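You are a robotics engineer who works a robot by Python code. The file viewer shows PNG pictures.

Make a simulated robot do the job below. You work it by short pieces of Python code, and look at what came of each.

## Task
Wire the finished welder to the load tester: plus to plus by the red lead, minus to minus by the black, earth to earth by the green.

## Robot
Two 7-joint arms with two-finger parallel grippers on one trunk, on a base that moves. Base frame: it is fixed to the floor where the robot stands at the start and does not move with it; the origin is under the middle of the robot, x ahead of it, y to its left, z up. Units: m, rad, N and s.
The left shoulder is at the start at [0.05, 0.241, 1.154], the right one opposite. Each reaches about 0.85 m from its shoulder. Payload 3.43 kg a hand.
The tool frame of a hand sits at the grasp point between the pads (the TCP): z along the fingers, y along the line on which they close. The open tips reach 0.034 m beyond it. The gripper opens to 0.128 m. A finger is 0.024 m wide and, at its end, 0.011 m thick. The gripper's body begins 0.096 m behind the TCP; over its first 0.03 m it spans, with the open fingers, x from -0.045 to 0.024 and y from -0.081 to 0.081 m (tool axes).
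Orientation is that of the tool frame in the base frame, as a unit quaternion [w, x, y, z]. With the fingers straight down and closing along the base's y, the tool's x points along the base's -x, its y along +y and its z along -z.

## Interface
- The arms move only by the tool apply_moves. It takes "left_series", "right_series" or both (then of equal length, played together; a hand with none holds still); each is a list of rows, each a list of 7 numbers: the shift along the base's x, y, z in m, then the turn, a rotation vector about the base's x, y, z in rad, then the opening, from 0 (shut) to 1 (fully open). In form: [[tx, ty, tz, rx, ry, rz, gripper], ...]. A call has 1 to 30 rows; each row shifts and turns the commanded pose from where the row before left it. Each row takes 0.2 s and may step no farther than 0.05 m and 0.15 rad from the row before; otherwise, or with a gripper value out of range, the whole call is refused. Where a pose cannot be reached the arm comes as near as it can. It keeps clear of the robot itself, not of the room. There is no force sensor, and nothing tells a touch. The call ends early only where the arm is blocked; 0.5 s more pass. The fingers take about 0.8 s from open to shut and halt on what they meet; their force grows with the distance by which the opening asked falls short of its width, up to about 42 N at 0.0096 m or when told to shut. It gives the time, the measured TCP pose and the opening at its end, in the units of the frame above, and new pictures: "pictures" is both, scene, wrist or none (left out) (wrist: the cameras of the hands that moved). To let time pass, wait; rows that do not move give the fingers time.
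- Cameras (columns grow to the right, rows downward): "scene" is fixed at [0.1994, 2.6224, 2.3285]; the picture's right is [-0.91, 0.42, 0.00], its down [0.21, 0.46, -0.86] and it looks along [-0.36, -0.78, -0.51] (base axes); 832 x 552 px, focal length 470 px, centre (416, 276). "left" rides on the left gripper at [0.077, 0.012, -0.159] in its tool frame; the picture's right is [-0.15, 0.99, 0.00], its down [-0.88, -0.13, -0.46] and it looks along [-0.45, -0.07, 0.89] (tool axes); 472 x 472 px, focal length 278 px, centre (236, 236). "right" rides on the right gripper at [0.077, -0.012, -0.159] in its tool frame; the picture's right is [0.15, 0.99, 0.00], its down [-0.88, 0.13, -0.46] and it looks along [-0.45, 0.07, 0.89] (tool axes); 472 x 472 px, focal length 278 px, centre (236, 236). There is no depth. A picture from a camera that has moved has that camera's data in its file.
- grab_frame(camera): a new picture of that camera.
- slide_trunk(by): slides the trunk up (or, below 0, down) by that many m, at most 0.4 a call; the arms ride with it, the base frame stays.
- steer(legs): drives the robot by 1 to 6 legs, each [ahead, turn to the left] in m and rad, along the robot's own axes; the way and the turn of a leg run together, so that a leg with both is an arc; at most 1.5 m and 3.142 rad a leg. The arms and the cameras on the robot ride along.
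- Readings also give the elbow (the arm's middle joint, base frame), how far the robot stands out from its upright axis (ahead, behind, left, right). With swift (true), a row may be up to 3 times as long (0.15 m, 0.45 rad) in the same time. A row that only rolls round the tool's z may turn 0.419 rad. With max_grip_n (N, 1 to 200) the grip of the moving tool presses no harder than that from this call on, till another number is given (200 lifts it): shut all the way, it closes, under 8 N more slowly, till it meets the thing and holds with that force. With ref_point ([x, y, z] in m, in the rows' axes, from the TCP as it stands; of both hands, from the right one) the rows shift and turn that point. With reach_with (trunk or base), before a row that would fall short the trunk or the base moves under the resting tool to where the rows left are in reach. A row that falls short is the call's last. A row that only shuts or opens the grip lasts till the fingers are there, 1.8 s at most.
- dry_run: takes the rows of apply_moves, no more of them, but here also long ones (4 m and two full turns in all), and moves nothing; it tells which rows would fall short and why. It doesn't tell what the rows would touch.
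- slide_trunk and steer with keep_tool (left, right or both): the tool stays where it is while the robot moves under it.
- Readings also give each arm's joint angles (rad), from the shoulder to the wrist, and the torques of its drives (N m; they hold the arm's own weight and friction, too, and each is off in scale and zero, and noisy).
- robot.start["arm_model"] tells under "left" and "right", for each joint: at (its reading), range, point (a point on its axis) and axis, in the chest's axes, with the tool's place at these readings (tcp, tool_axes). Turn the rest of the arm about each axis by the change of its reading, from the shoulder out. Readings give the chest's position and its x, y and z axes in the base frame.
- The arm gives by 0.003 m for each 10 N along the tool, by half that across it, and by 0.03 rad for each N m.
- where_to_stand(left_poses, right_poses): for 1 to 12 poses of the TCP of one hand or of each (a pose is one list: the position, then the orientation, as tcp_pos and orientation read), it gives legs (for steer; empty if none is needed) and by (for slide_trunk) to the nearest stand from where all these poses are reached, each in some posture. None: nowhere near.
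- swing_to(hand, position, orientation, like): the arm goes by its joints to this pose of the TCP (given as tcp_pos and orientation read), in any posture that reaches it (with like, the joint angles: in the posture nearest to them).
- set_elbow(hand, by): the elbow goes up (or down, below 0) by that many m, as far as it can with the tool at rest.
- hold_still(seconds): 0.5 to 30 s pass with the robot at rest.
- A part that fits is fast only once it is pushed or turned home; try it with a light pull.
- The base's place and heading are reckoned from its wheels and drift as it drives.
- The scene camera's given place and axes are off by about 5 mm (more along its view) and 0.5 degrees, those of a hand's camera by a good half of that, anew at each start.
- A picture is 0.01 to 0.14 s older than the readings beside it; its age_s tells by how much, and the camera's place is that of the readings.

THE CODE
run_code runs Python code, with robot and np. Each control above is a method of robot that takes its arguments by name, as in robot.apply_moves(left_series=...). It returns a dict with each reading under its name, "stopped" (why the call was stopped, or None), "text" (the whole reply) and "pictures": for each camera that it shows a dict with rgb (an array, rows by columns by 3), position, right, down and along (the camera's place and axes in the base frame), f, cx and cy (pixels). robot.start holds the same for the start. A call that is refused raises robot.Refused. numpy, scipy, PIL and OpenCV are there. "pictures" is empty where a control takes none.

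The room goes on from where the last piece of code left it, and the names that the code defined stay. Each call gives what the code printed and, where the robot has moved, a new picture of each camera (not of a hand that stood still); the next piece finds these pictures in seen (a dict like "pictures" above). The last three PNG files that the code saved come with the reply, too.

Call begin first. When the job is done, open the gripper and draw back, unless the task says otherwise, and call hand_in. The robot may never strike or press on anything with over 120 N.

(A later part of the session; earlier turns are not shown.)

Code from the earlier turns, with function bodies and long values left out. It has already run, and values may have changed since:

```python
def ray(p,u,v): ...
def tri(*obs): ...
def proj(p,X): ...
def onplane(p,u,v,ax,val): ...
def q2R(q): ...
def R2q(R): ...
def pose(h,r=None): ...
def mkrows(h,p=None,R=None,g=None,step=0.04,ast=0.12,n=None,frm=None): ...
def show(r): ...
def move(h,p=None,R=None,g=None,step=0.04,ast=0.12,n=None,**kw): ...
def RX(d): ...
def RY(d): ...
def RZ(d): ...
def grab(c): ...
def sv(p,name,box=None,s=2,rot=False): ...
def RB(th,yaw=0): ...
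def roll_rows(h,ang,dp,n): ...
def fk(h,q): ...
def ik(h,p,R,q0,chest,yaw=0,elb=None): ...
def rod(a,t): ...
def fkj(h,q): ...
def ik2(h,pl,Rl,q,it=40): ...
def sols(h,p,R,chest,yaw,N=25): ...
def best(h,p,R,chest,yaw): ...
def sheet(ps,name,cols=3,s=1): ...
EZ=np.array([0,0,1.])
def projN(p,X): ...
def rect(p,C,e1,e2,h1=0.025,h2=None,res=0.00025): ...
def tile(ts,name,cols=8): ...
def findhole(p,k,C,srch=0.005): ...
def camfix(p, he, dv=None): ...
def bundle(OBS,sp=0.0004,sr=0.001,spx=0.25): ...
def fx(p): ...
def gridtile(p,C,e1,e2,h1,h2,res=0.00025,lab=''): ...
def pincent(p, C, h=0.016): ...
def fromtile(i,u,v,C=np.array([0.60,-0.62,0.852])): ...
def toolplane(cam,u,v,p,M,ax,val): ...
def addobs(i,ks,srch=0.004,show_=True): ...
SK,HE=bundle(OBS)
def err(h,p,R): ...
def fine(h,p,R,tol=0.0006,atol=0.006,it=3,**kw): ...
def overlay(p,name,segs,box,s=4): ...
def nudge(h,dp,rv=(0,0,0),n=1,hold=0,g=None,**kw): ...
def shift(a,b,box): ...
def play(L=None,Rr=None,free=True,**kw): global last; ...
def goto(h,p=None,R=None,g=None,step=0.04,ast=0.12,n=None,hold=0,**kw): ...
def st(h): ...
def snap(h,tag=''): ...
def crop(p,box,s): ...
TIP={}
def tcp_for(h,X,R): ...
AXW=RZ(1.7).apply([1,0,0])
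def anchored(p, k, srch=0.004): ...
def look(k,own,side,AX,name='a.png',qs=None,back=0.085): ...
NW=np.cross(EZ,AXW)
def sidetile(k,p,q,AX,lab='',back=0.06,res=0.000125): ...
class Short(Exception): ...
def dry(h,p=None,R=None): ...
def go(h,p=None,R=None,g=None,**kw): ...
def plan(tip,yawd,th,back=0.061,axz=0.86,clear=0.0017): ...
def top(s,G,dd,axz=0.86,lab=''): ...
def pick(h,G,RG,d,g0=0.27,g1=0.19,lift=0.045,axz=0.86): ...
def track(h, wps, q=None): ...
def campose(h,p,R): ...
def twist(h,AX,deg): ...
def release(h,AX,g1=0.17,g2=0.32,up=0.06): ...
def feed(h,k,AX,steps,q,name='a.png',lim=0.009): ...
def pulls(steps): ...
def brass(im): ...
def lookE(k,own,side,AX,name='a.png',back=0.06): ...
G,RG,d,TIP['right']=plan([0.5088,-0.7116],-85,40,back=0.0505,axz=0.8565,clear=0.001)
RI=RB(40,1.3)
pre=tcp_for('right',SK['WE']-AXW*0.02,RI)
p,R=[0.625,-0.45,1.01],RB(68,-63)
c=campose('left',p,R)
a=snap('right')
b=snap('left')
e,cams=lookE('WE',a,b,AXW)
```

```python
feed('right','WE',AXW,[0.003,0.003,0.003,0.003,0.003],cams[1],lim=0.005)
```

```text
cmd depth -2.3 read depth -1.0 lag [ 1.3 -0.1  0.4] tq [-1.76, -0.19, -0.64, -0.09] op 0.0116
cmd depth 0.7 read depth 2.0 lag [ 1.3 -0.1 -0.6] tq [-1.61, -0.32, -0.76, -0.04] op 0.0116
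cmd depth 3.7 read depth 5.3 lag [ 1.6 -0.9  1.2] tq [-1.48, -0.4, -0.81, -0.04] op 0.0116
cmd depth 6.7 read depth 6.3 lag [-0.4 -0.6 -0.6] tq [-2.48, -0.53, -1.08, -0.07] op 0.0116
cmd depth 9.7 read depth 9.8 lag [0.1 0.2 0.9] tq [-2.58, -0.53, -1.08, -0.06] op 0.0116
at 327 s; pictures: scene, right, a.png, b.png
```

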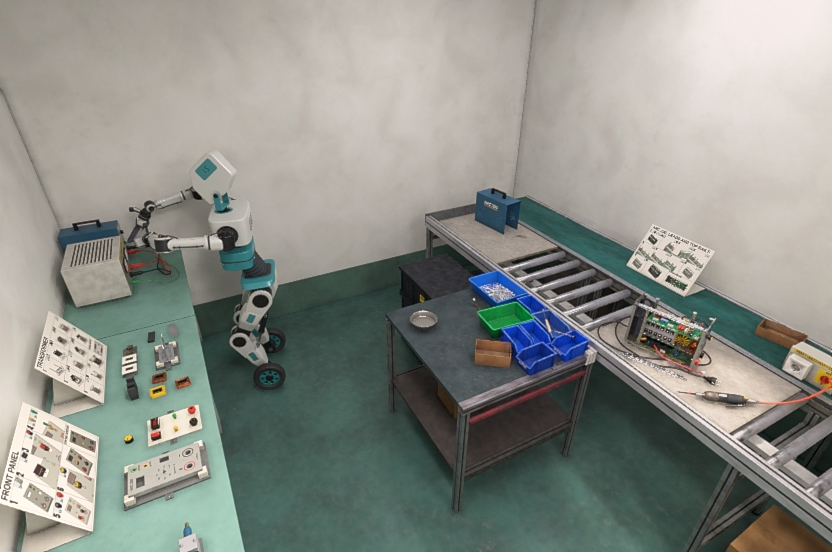

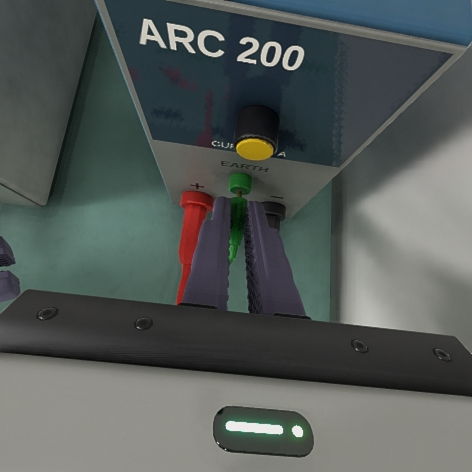

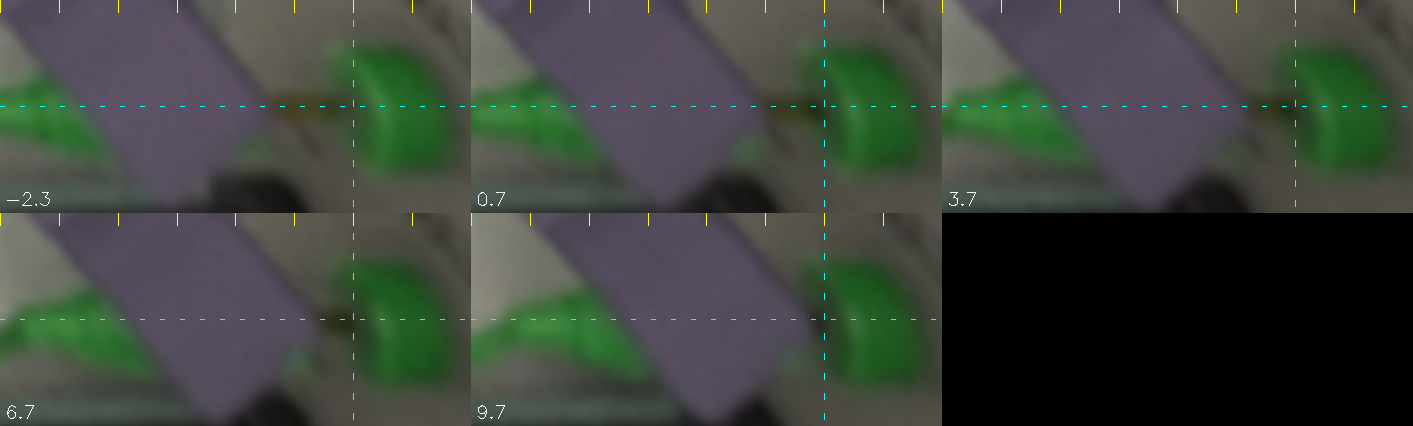

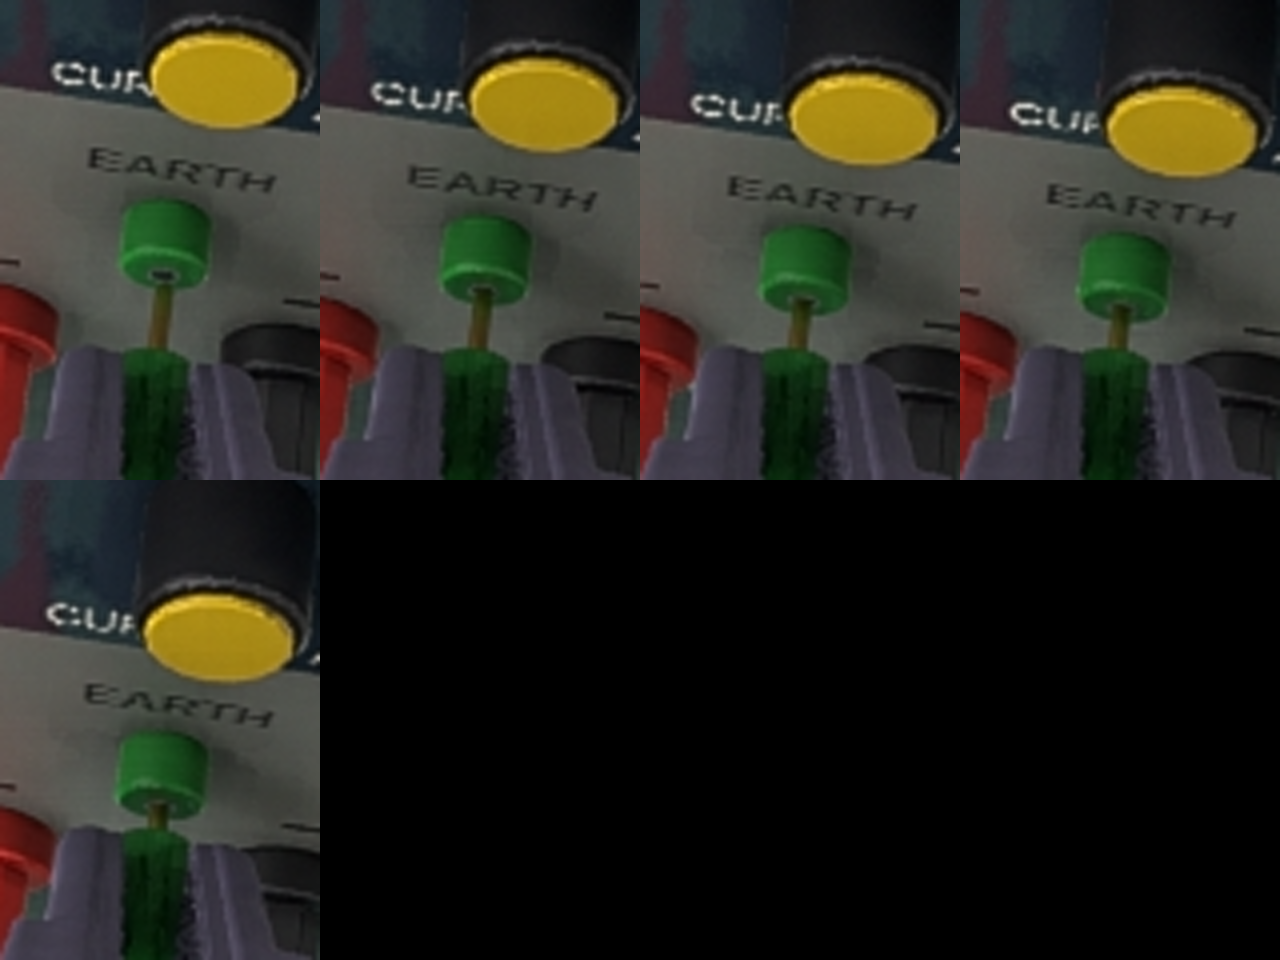

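```python
feed('right','WE',AXW,[0.004,0.003,0.003,0.002,0.002],cams[1],lim=0.007)
```

```text
cmd depth 13.7 read depth 11.0 lag [-2.7 -0.6  1.2] tq [-2.45, -0.79, -1.65, -0.01] op 0.0116
right OFF TRACK [-4.7 -1.3  1.4] [0.  0.6 0.1] ["right joints allow a turn about the tool's z of: [2.793, -3.142]"]
cmd depth 16.7 read depth 12.0 lag [-4.7 -1.3  1.4] tq [-2.76, -0.78, -2.15, 0.0] op 0.0116
cmd depth 19.7 read depth 16.9 lag [-2.8 -0.5  0.9] tq [-2.44, -0.73, -1.91, -0.04] op 0.0116
cmd depth 21.7 read depth 17.3 lag [-4.4 -0.7  1.1] tq [-2.85, -0.88, -2.43, -0.02] op 0.0116
right OFF TRACK [-6.3 -0.8  1.2] [-0.1  0.9  0.1] ["right joints allow a turn about the tool's z of: [2.793, -3.142]"]
cmd depth 23.7 read depth 17.4 lag [-6.3 -0.8  1.2] tq [-2.87, -0.93, -2.97, 0.03] op 0.0116
at 330 s; pictures: scene, right, a.png, b.png
```

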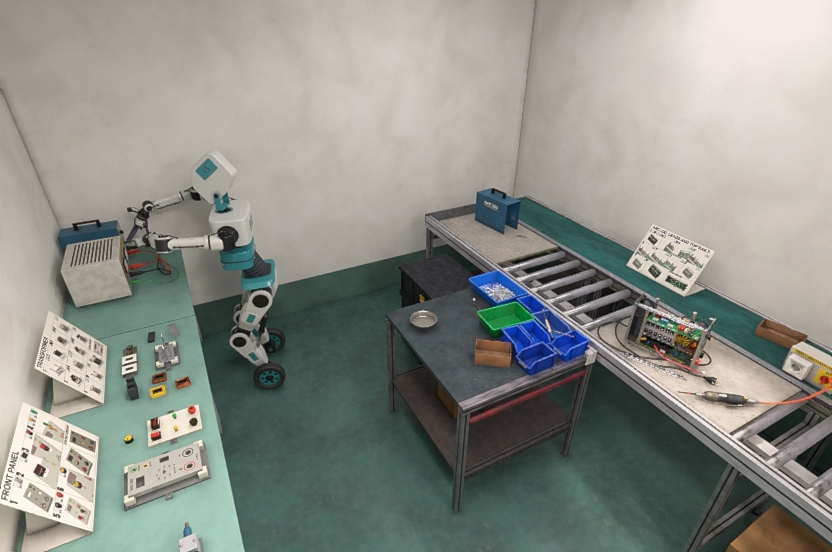

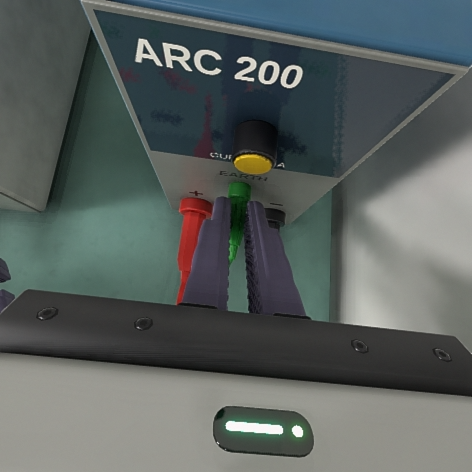

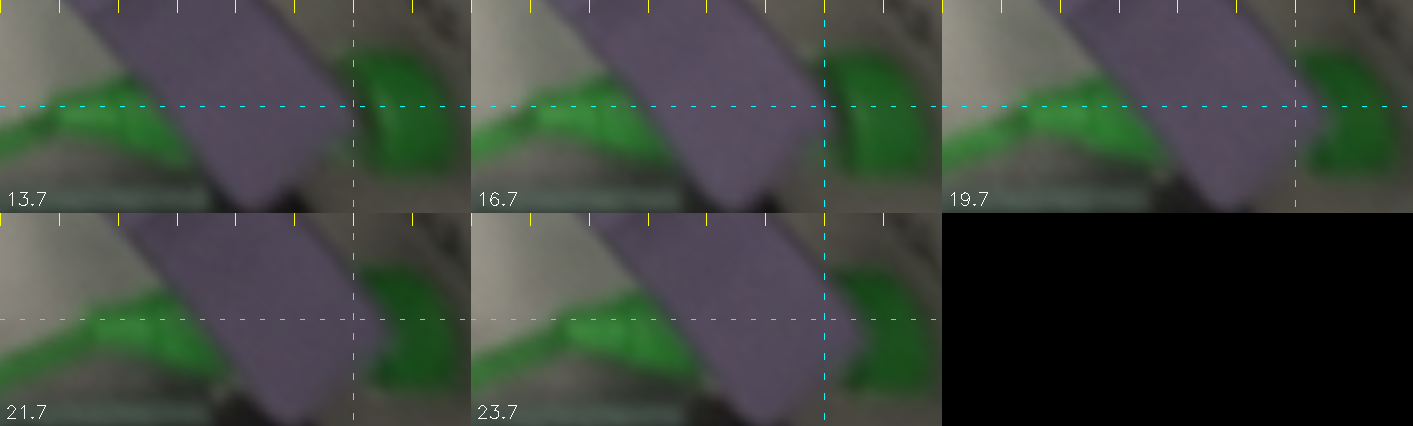

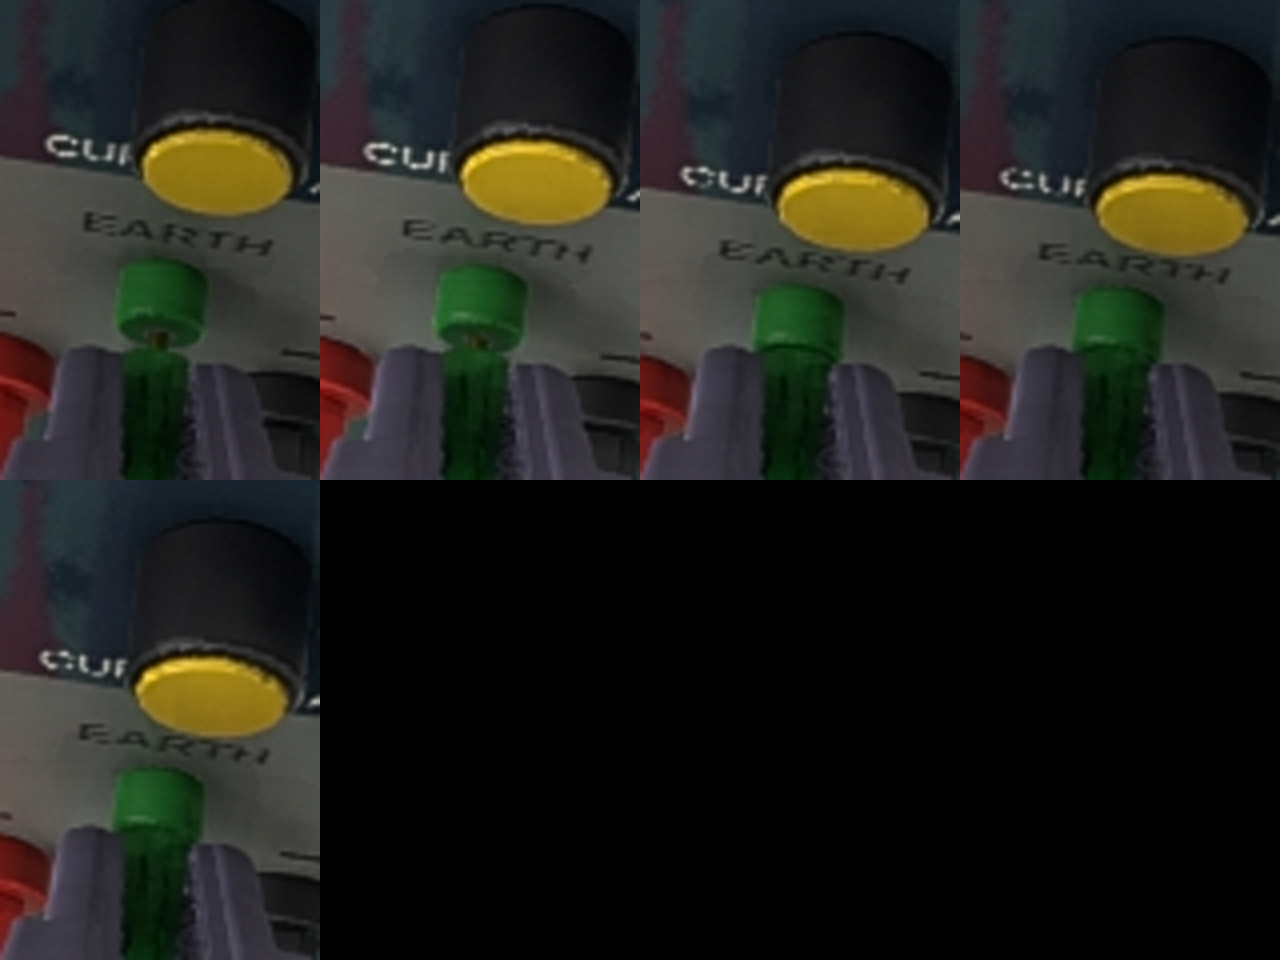

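```python
feed('right','WE',AXW,[-0.007,-0.0025,0.008,-0.005],cams[1],name='c.png')
nudge('right',(0,0,0),g=0.11,hold=1,free=False);nudge('right',(0,0,0),g=0.27,hold=1,free=False);a1=snap('right')
nudge('right',-AXW*0.03+EZ*0.025,n=4);nudge('right',-AXW*0.03+EZ*0.03,n=2,hold=1);st('right');a2=snap('right')
tile([crop(a1,(165,100,315,280),4),crop(a2,(165,100,315,280),4)],'a.png',2)
sv(grab('left'),'c.png',(180,110,330,230),7)
```

```text
cmd depth 16.7 read depth 17.1 lag [ 0.4 -0.5  0.7] tq [-2.64, -0.5, -1.23, -0.05] op 0.0116
cmd depth 14.2 read depth 16.9 lag [ 2.7 -0.4  0.4] tq [-1.79, -0.33, -0.34, -0.08] op 0.0116
cmd depth 22.2 read depth 17.4 lag [-4.8 -0.8  1.1] tq [-2.95, -0.9, -2.52, 0.01] op 0.0116
cmd depth 17.2 read depth 17.2 lag [ 0.  -0.6  0.8] tq [-2.05, -0.51, -1.42, -0.02] op 0.0116
ELBOW NEAR WALL [0.1787, -0.6657, 1.2234]
right cmd [ 0.6265 -0.5991  1.0415] read-cmd mm [ 1.  -0.5 -0.5] deg [-0.12 -0.01 -0.03] op 0.0342 J [1.998, 0.935, -1.988, 1.464, -1.525, 0.86, 0.321] elb [0.1787, -0.6657, 1.2234]
at 338 s; pictures: scene, right, b.png, a.png, c.png
```

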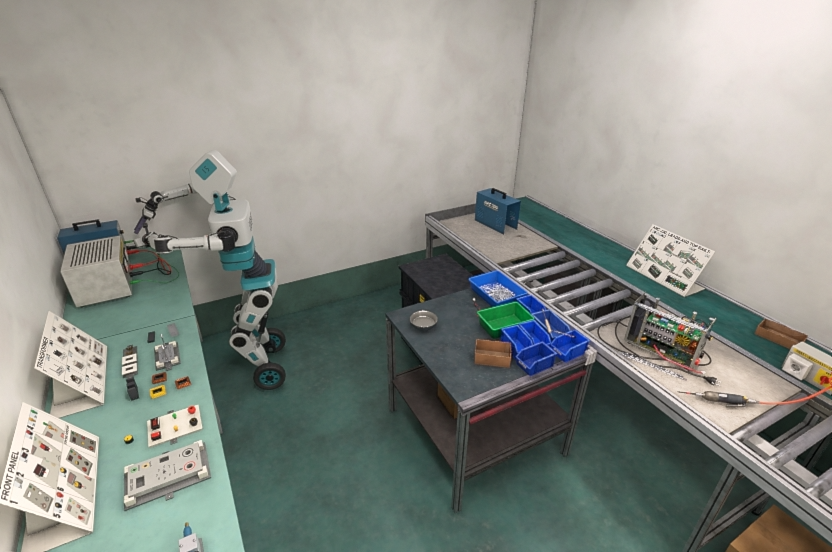

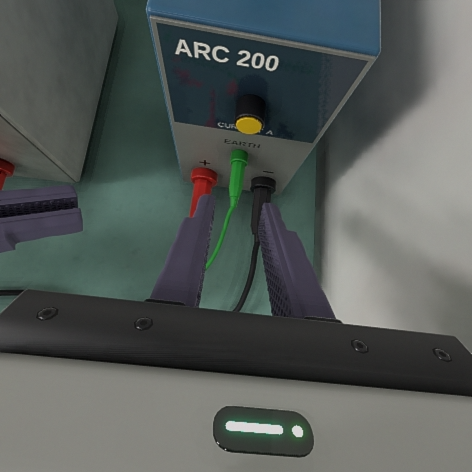

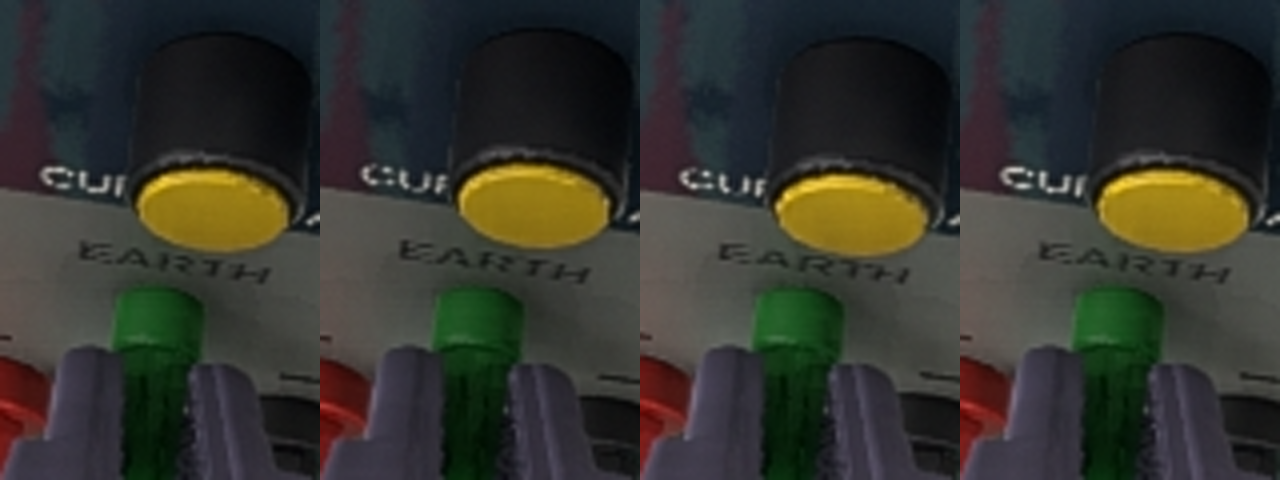

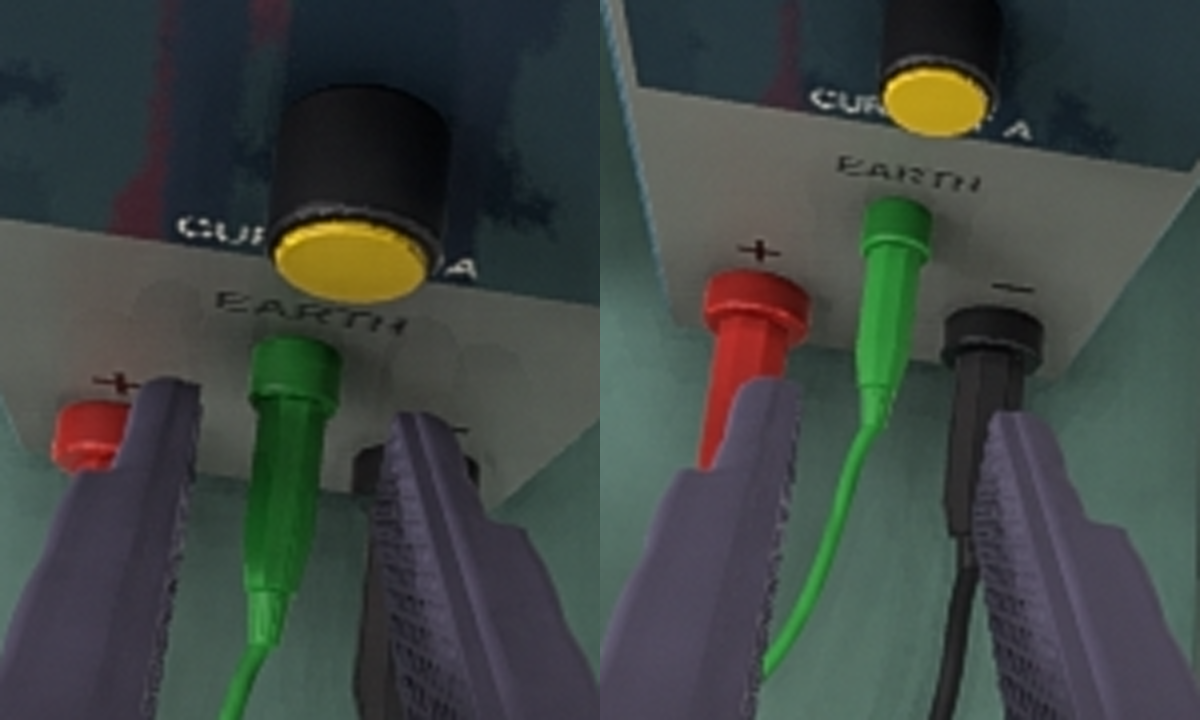

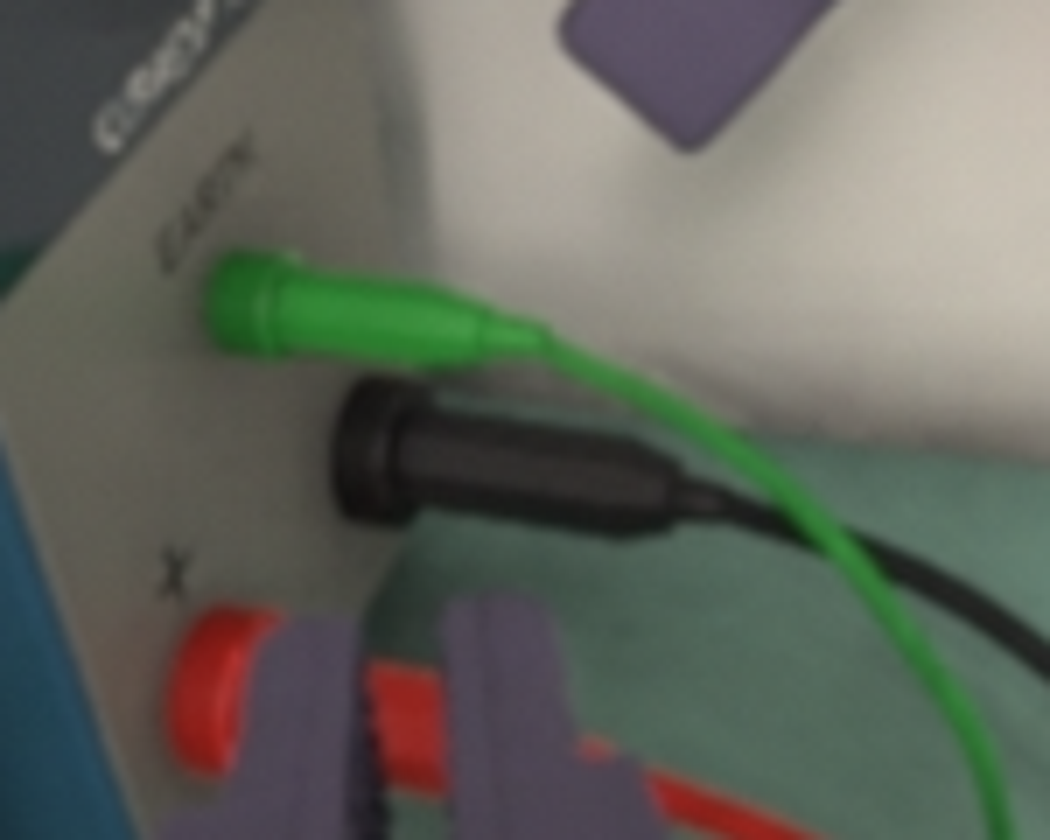

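```python
go('left',[0.56,-0.28,1.09],RB(52,-50))
go('left',[0.52,0.12,1.13],RB(38,-20),g=1.0)
last=robot.hold_still(seconds=5)
go('right',[0.64,-0.57,1.04],RB(36,-8),g=1.0,hold=1);w=snap('right')
go('right',[0.60,-0.40,1.06],RB(36,0))
go('right',[0.615,-0.30,1.02],RB(34,2),hold=1);t1=snap('right')
go('right',[0.615,-0.17,1.02],RB(34,2),hold=1);t2=snap('right')
ts=[gridtile(fx(p),SK[k]-AXW*0.03,AXW,-NW,0.05,0.02,res=0.00015,lab=k) for p,k in ((w,'W+'),(t1,'T+'),(w,'W-'),(t2,'T-'),(w,'WE'),(t2,'TE'))]
tile(ts,'a.png',2);tile([crop(p,(0,0,472,300),1) for p in (w,t1,t2)],'b.png',3)
```

```text
left cmd [ 0.5602 -0.28    1.0902] read-cmd mm [ 0.6 -0.2  0.9] deg [-0.28 -0.18 -0.01] op 0.0073 J [2.15, 0.475, -1.95, 1.958, -1.962, 0.707, 1.15] elb [0.4107, 0.152, 1.3039]
left cmd [0.5199 0.1198 1.1301] read-cmd mm [-0.2 -0.8  0.5] deg [-0.05  0.15 -0.21] op 0.1274 J [2.595, 1.56, -1.936, 2.25, -1.496, 1.515, 0.572] elb [0.2323, 0.384, 1.17]
right cmd [ 0.64   -0.5701  1.0401] read-cmd mm [ 0.1 -0.5  0.5] deg [-0.12 -0.16 -0.1 ] op 0.1281 J [2.016, 0.787, -2.018, 1.428, -1.599, 0.958, 0.618] elb [0.2162, -0.6386, 1.2453]
right cmd [ 0.6    -0.3999  1.06  ] read-cmd mm [0.  0.2 0.2] deg [-0.09  0.09 -0.32] op 0.1281 J [2.115, 0.618, -1.977, 1.742, -1.665, 1.035, 0.977] elb [0.2418, -0.6005, 1.2801]
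right cmd [ 0.6151 -0.3001  1.0204] read-cmd mm [ 0.4 -0.2  1.4] deg [ 0.04 -0.06 -0.15] op 0.1281 J [2.025, 0.346, -1.96, 1.637, -1.698, 1.023, 1.138] elb [0.2961, -0.5318, 1.2764]
right cmd [ 0.6147 -0.17    1.0199] read-cmd mm [-1.4 -0.  -0.3] deg [ 0.04 -0.06 -0.15] op 0.1281 J [1.997, -0.005, -1.897, 1.429, -1.674, 1.096, 1.278] elb [0.3329, -0.4298, 1.2761]
at 352 s; pictures: scene, right, left, a.png, b.png
```

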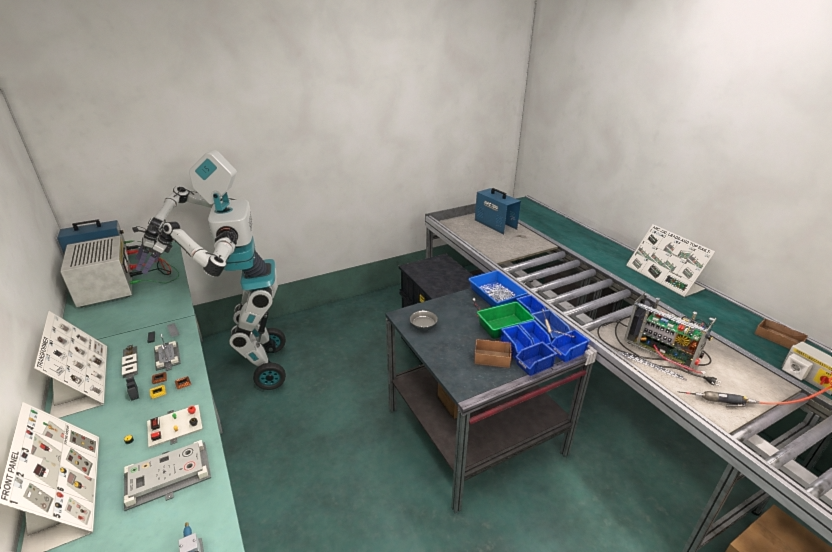

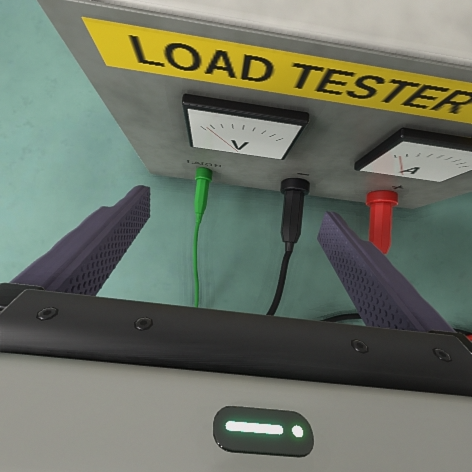

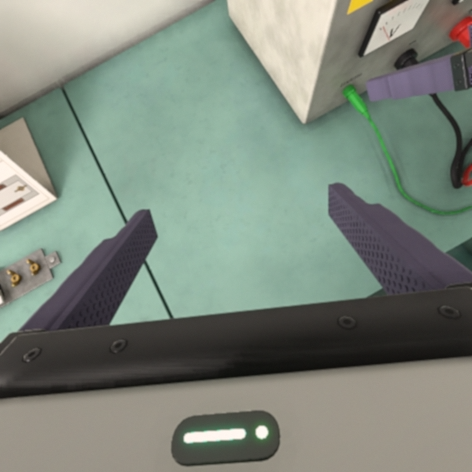

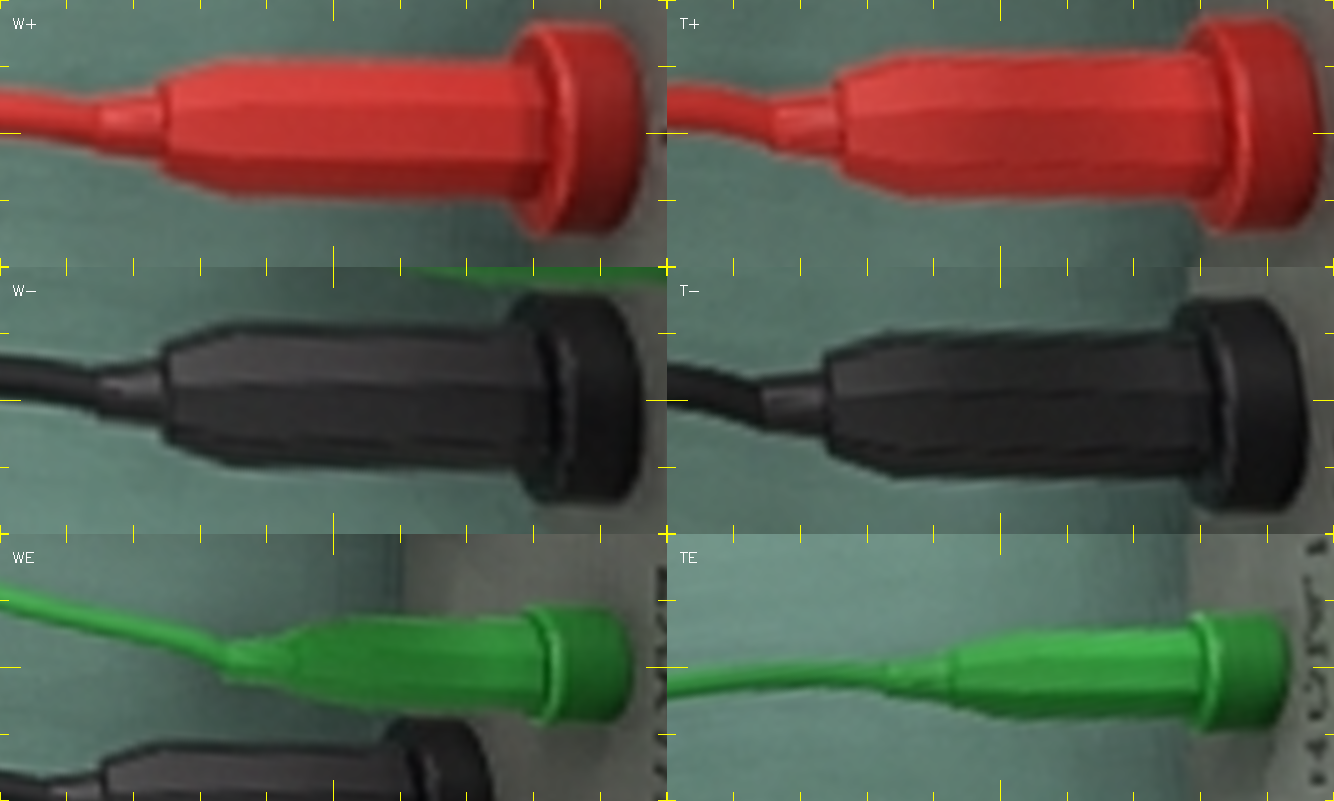

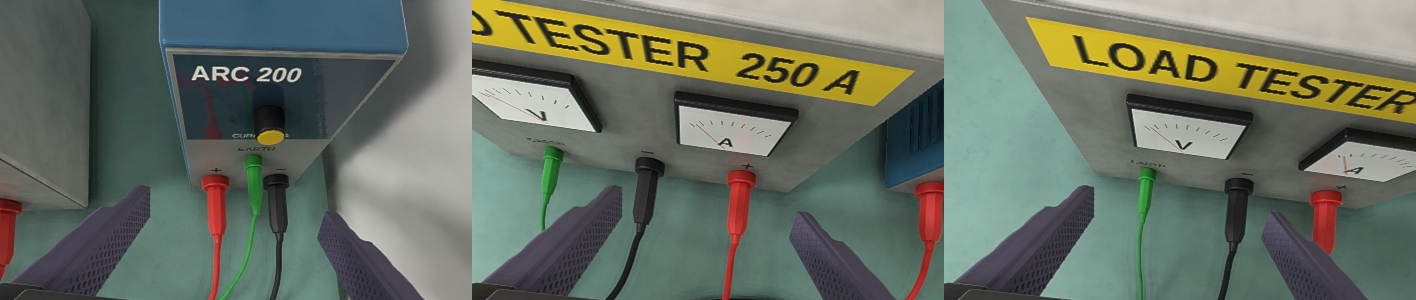

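```python
go('right',[0.47,-0.30,1.17],RB(36,-10),g=1.0,hold=1)
go('left',[0.50,0.14,1.18],RB(38,-25),g=1.0,hold=1)
last=robot.hold_still(seconds=3);show(last)
sv(grab('right'),'a.png',(0,0,472,330),2.5);sv(grab('scene'),'b.png',(40,180,240,350),5)
```

```text
right cmd [ 0.4704 -0.3003  1.17  ] read-cmd mm [ 1.4 -1.1 -0.2] deg [ 0.14 -0.01  0.14] op 0.1281 J [2.414, 0.48, -1.745, 1.97, -1.421, 1.407, 1.435] elb [0.2108, -0.551, 1.3626]
left cmd [0.5    0.1404 1.1803] read-cmd mm [-0.2  1.5  1.3] deg [ 0.09  0.05 -0.11] op 0.1274 J [2.658, 1.56, -1.815, 2.135, -1.344, 1.653, 0.414] elb [0.2282, 0.3835, 1.1724]
left [0.5001 0.1418 1.1812] z [ 0.557 -0.259 -0.789] x [ 0.715 -0.334  0.614] op 0.1274 J [2.656, 1.559, -1.817, 2.136, -1.346, 1.653, 0.415] elb [0.2282, 0.3835, 1.1724]
right [ 0.4717 -0.3014  1.1697] z [ 0.579 -0.098 -0.809] x [ 0.797 -0.14   0.588] op 0.1281 J [2.412, 0.48, -1.745, 1.97, -1.421, 1.407, 1.435] elb [0.2108, -0.551, 1.3626]
stopped None t 359.0 base [0.0522, -0.1468, -0.208] chest [0.0507, -0.1433, 1.1533]
at 359 s; pictures: scene, right, left, a.png, b.png
```

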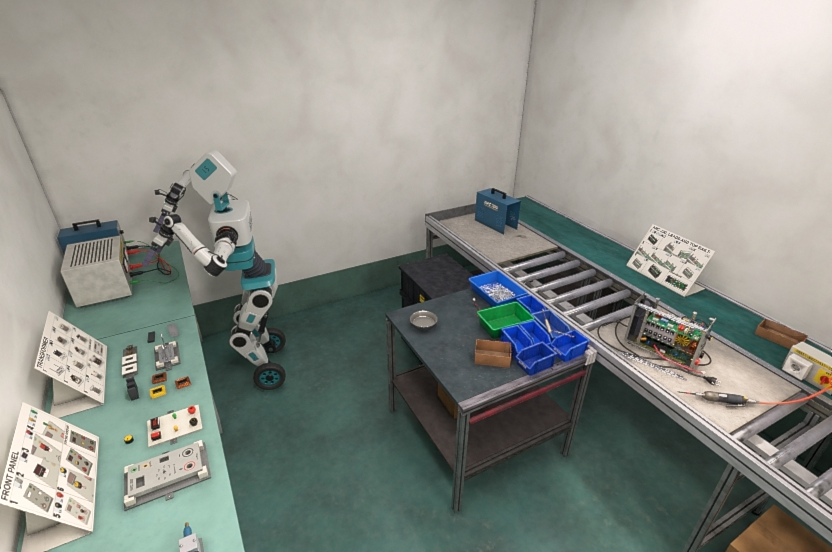

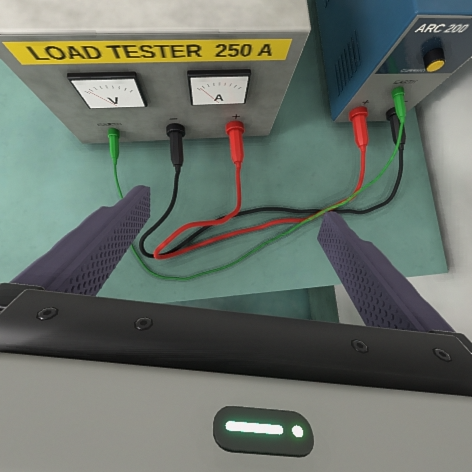

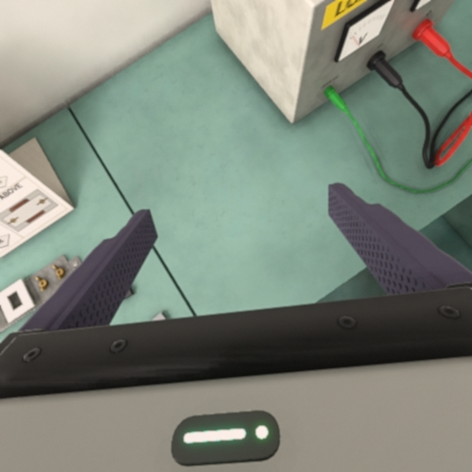

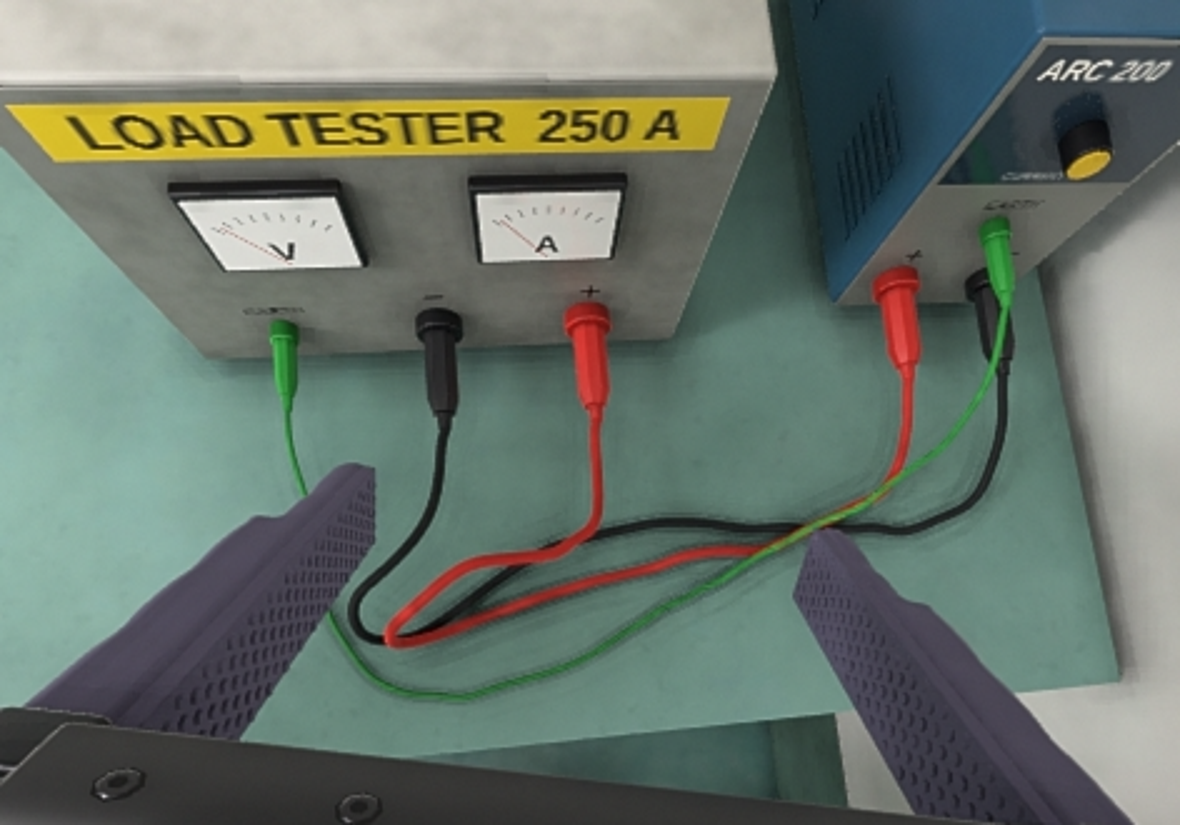

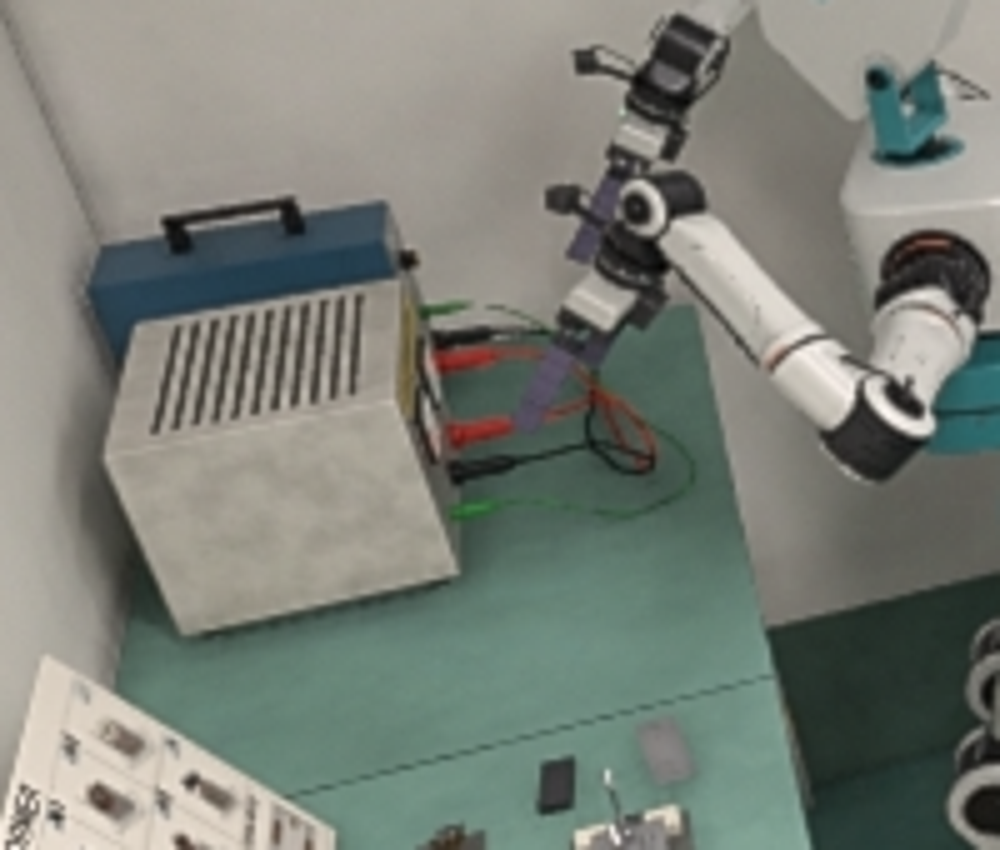

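Request:
hand_in()

```text
Handed in.
```

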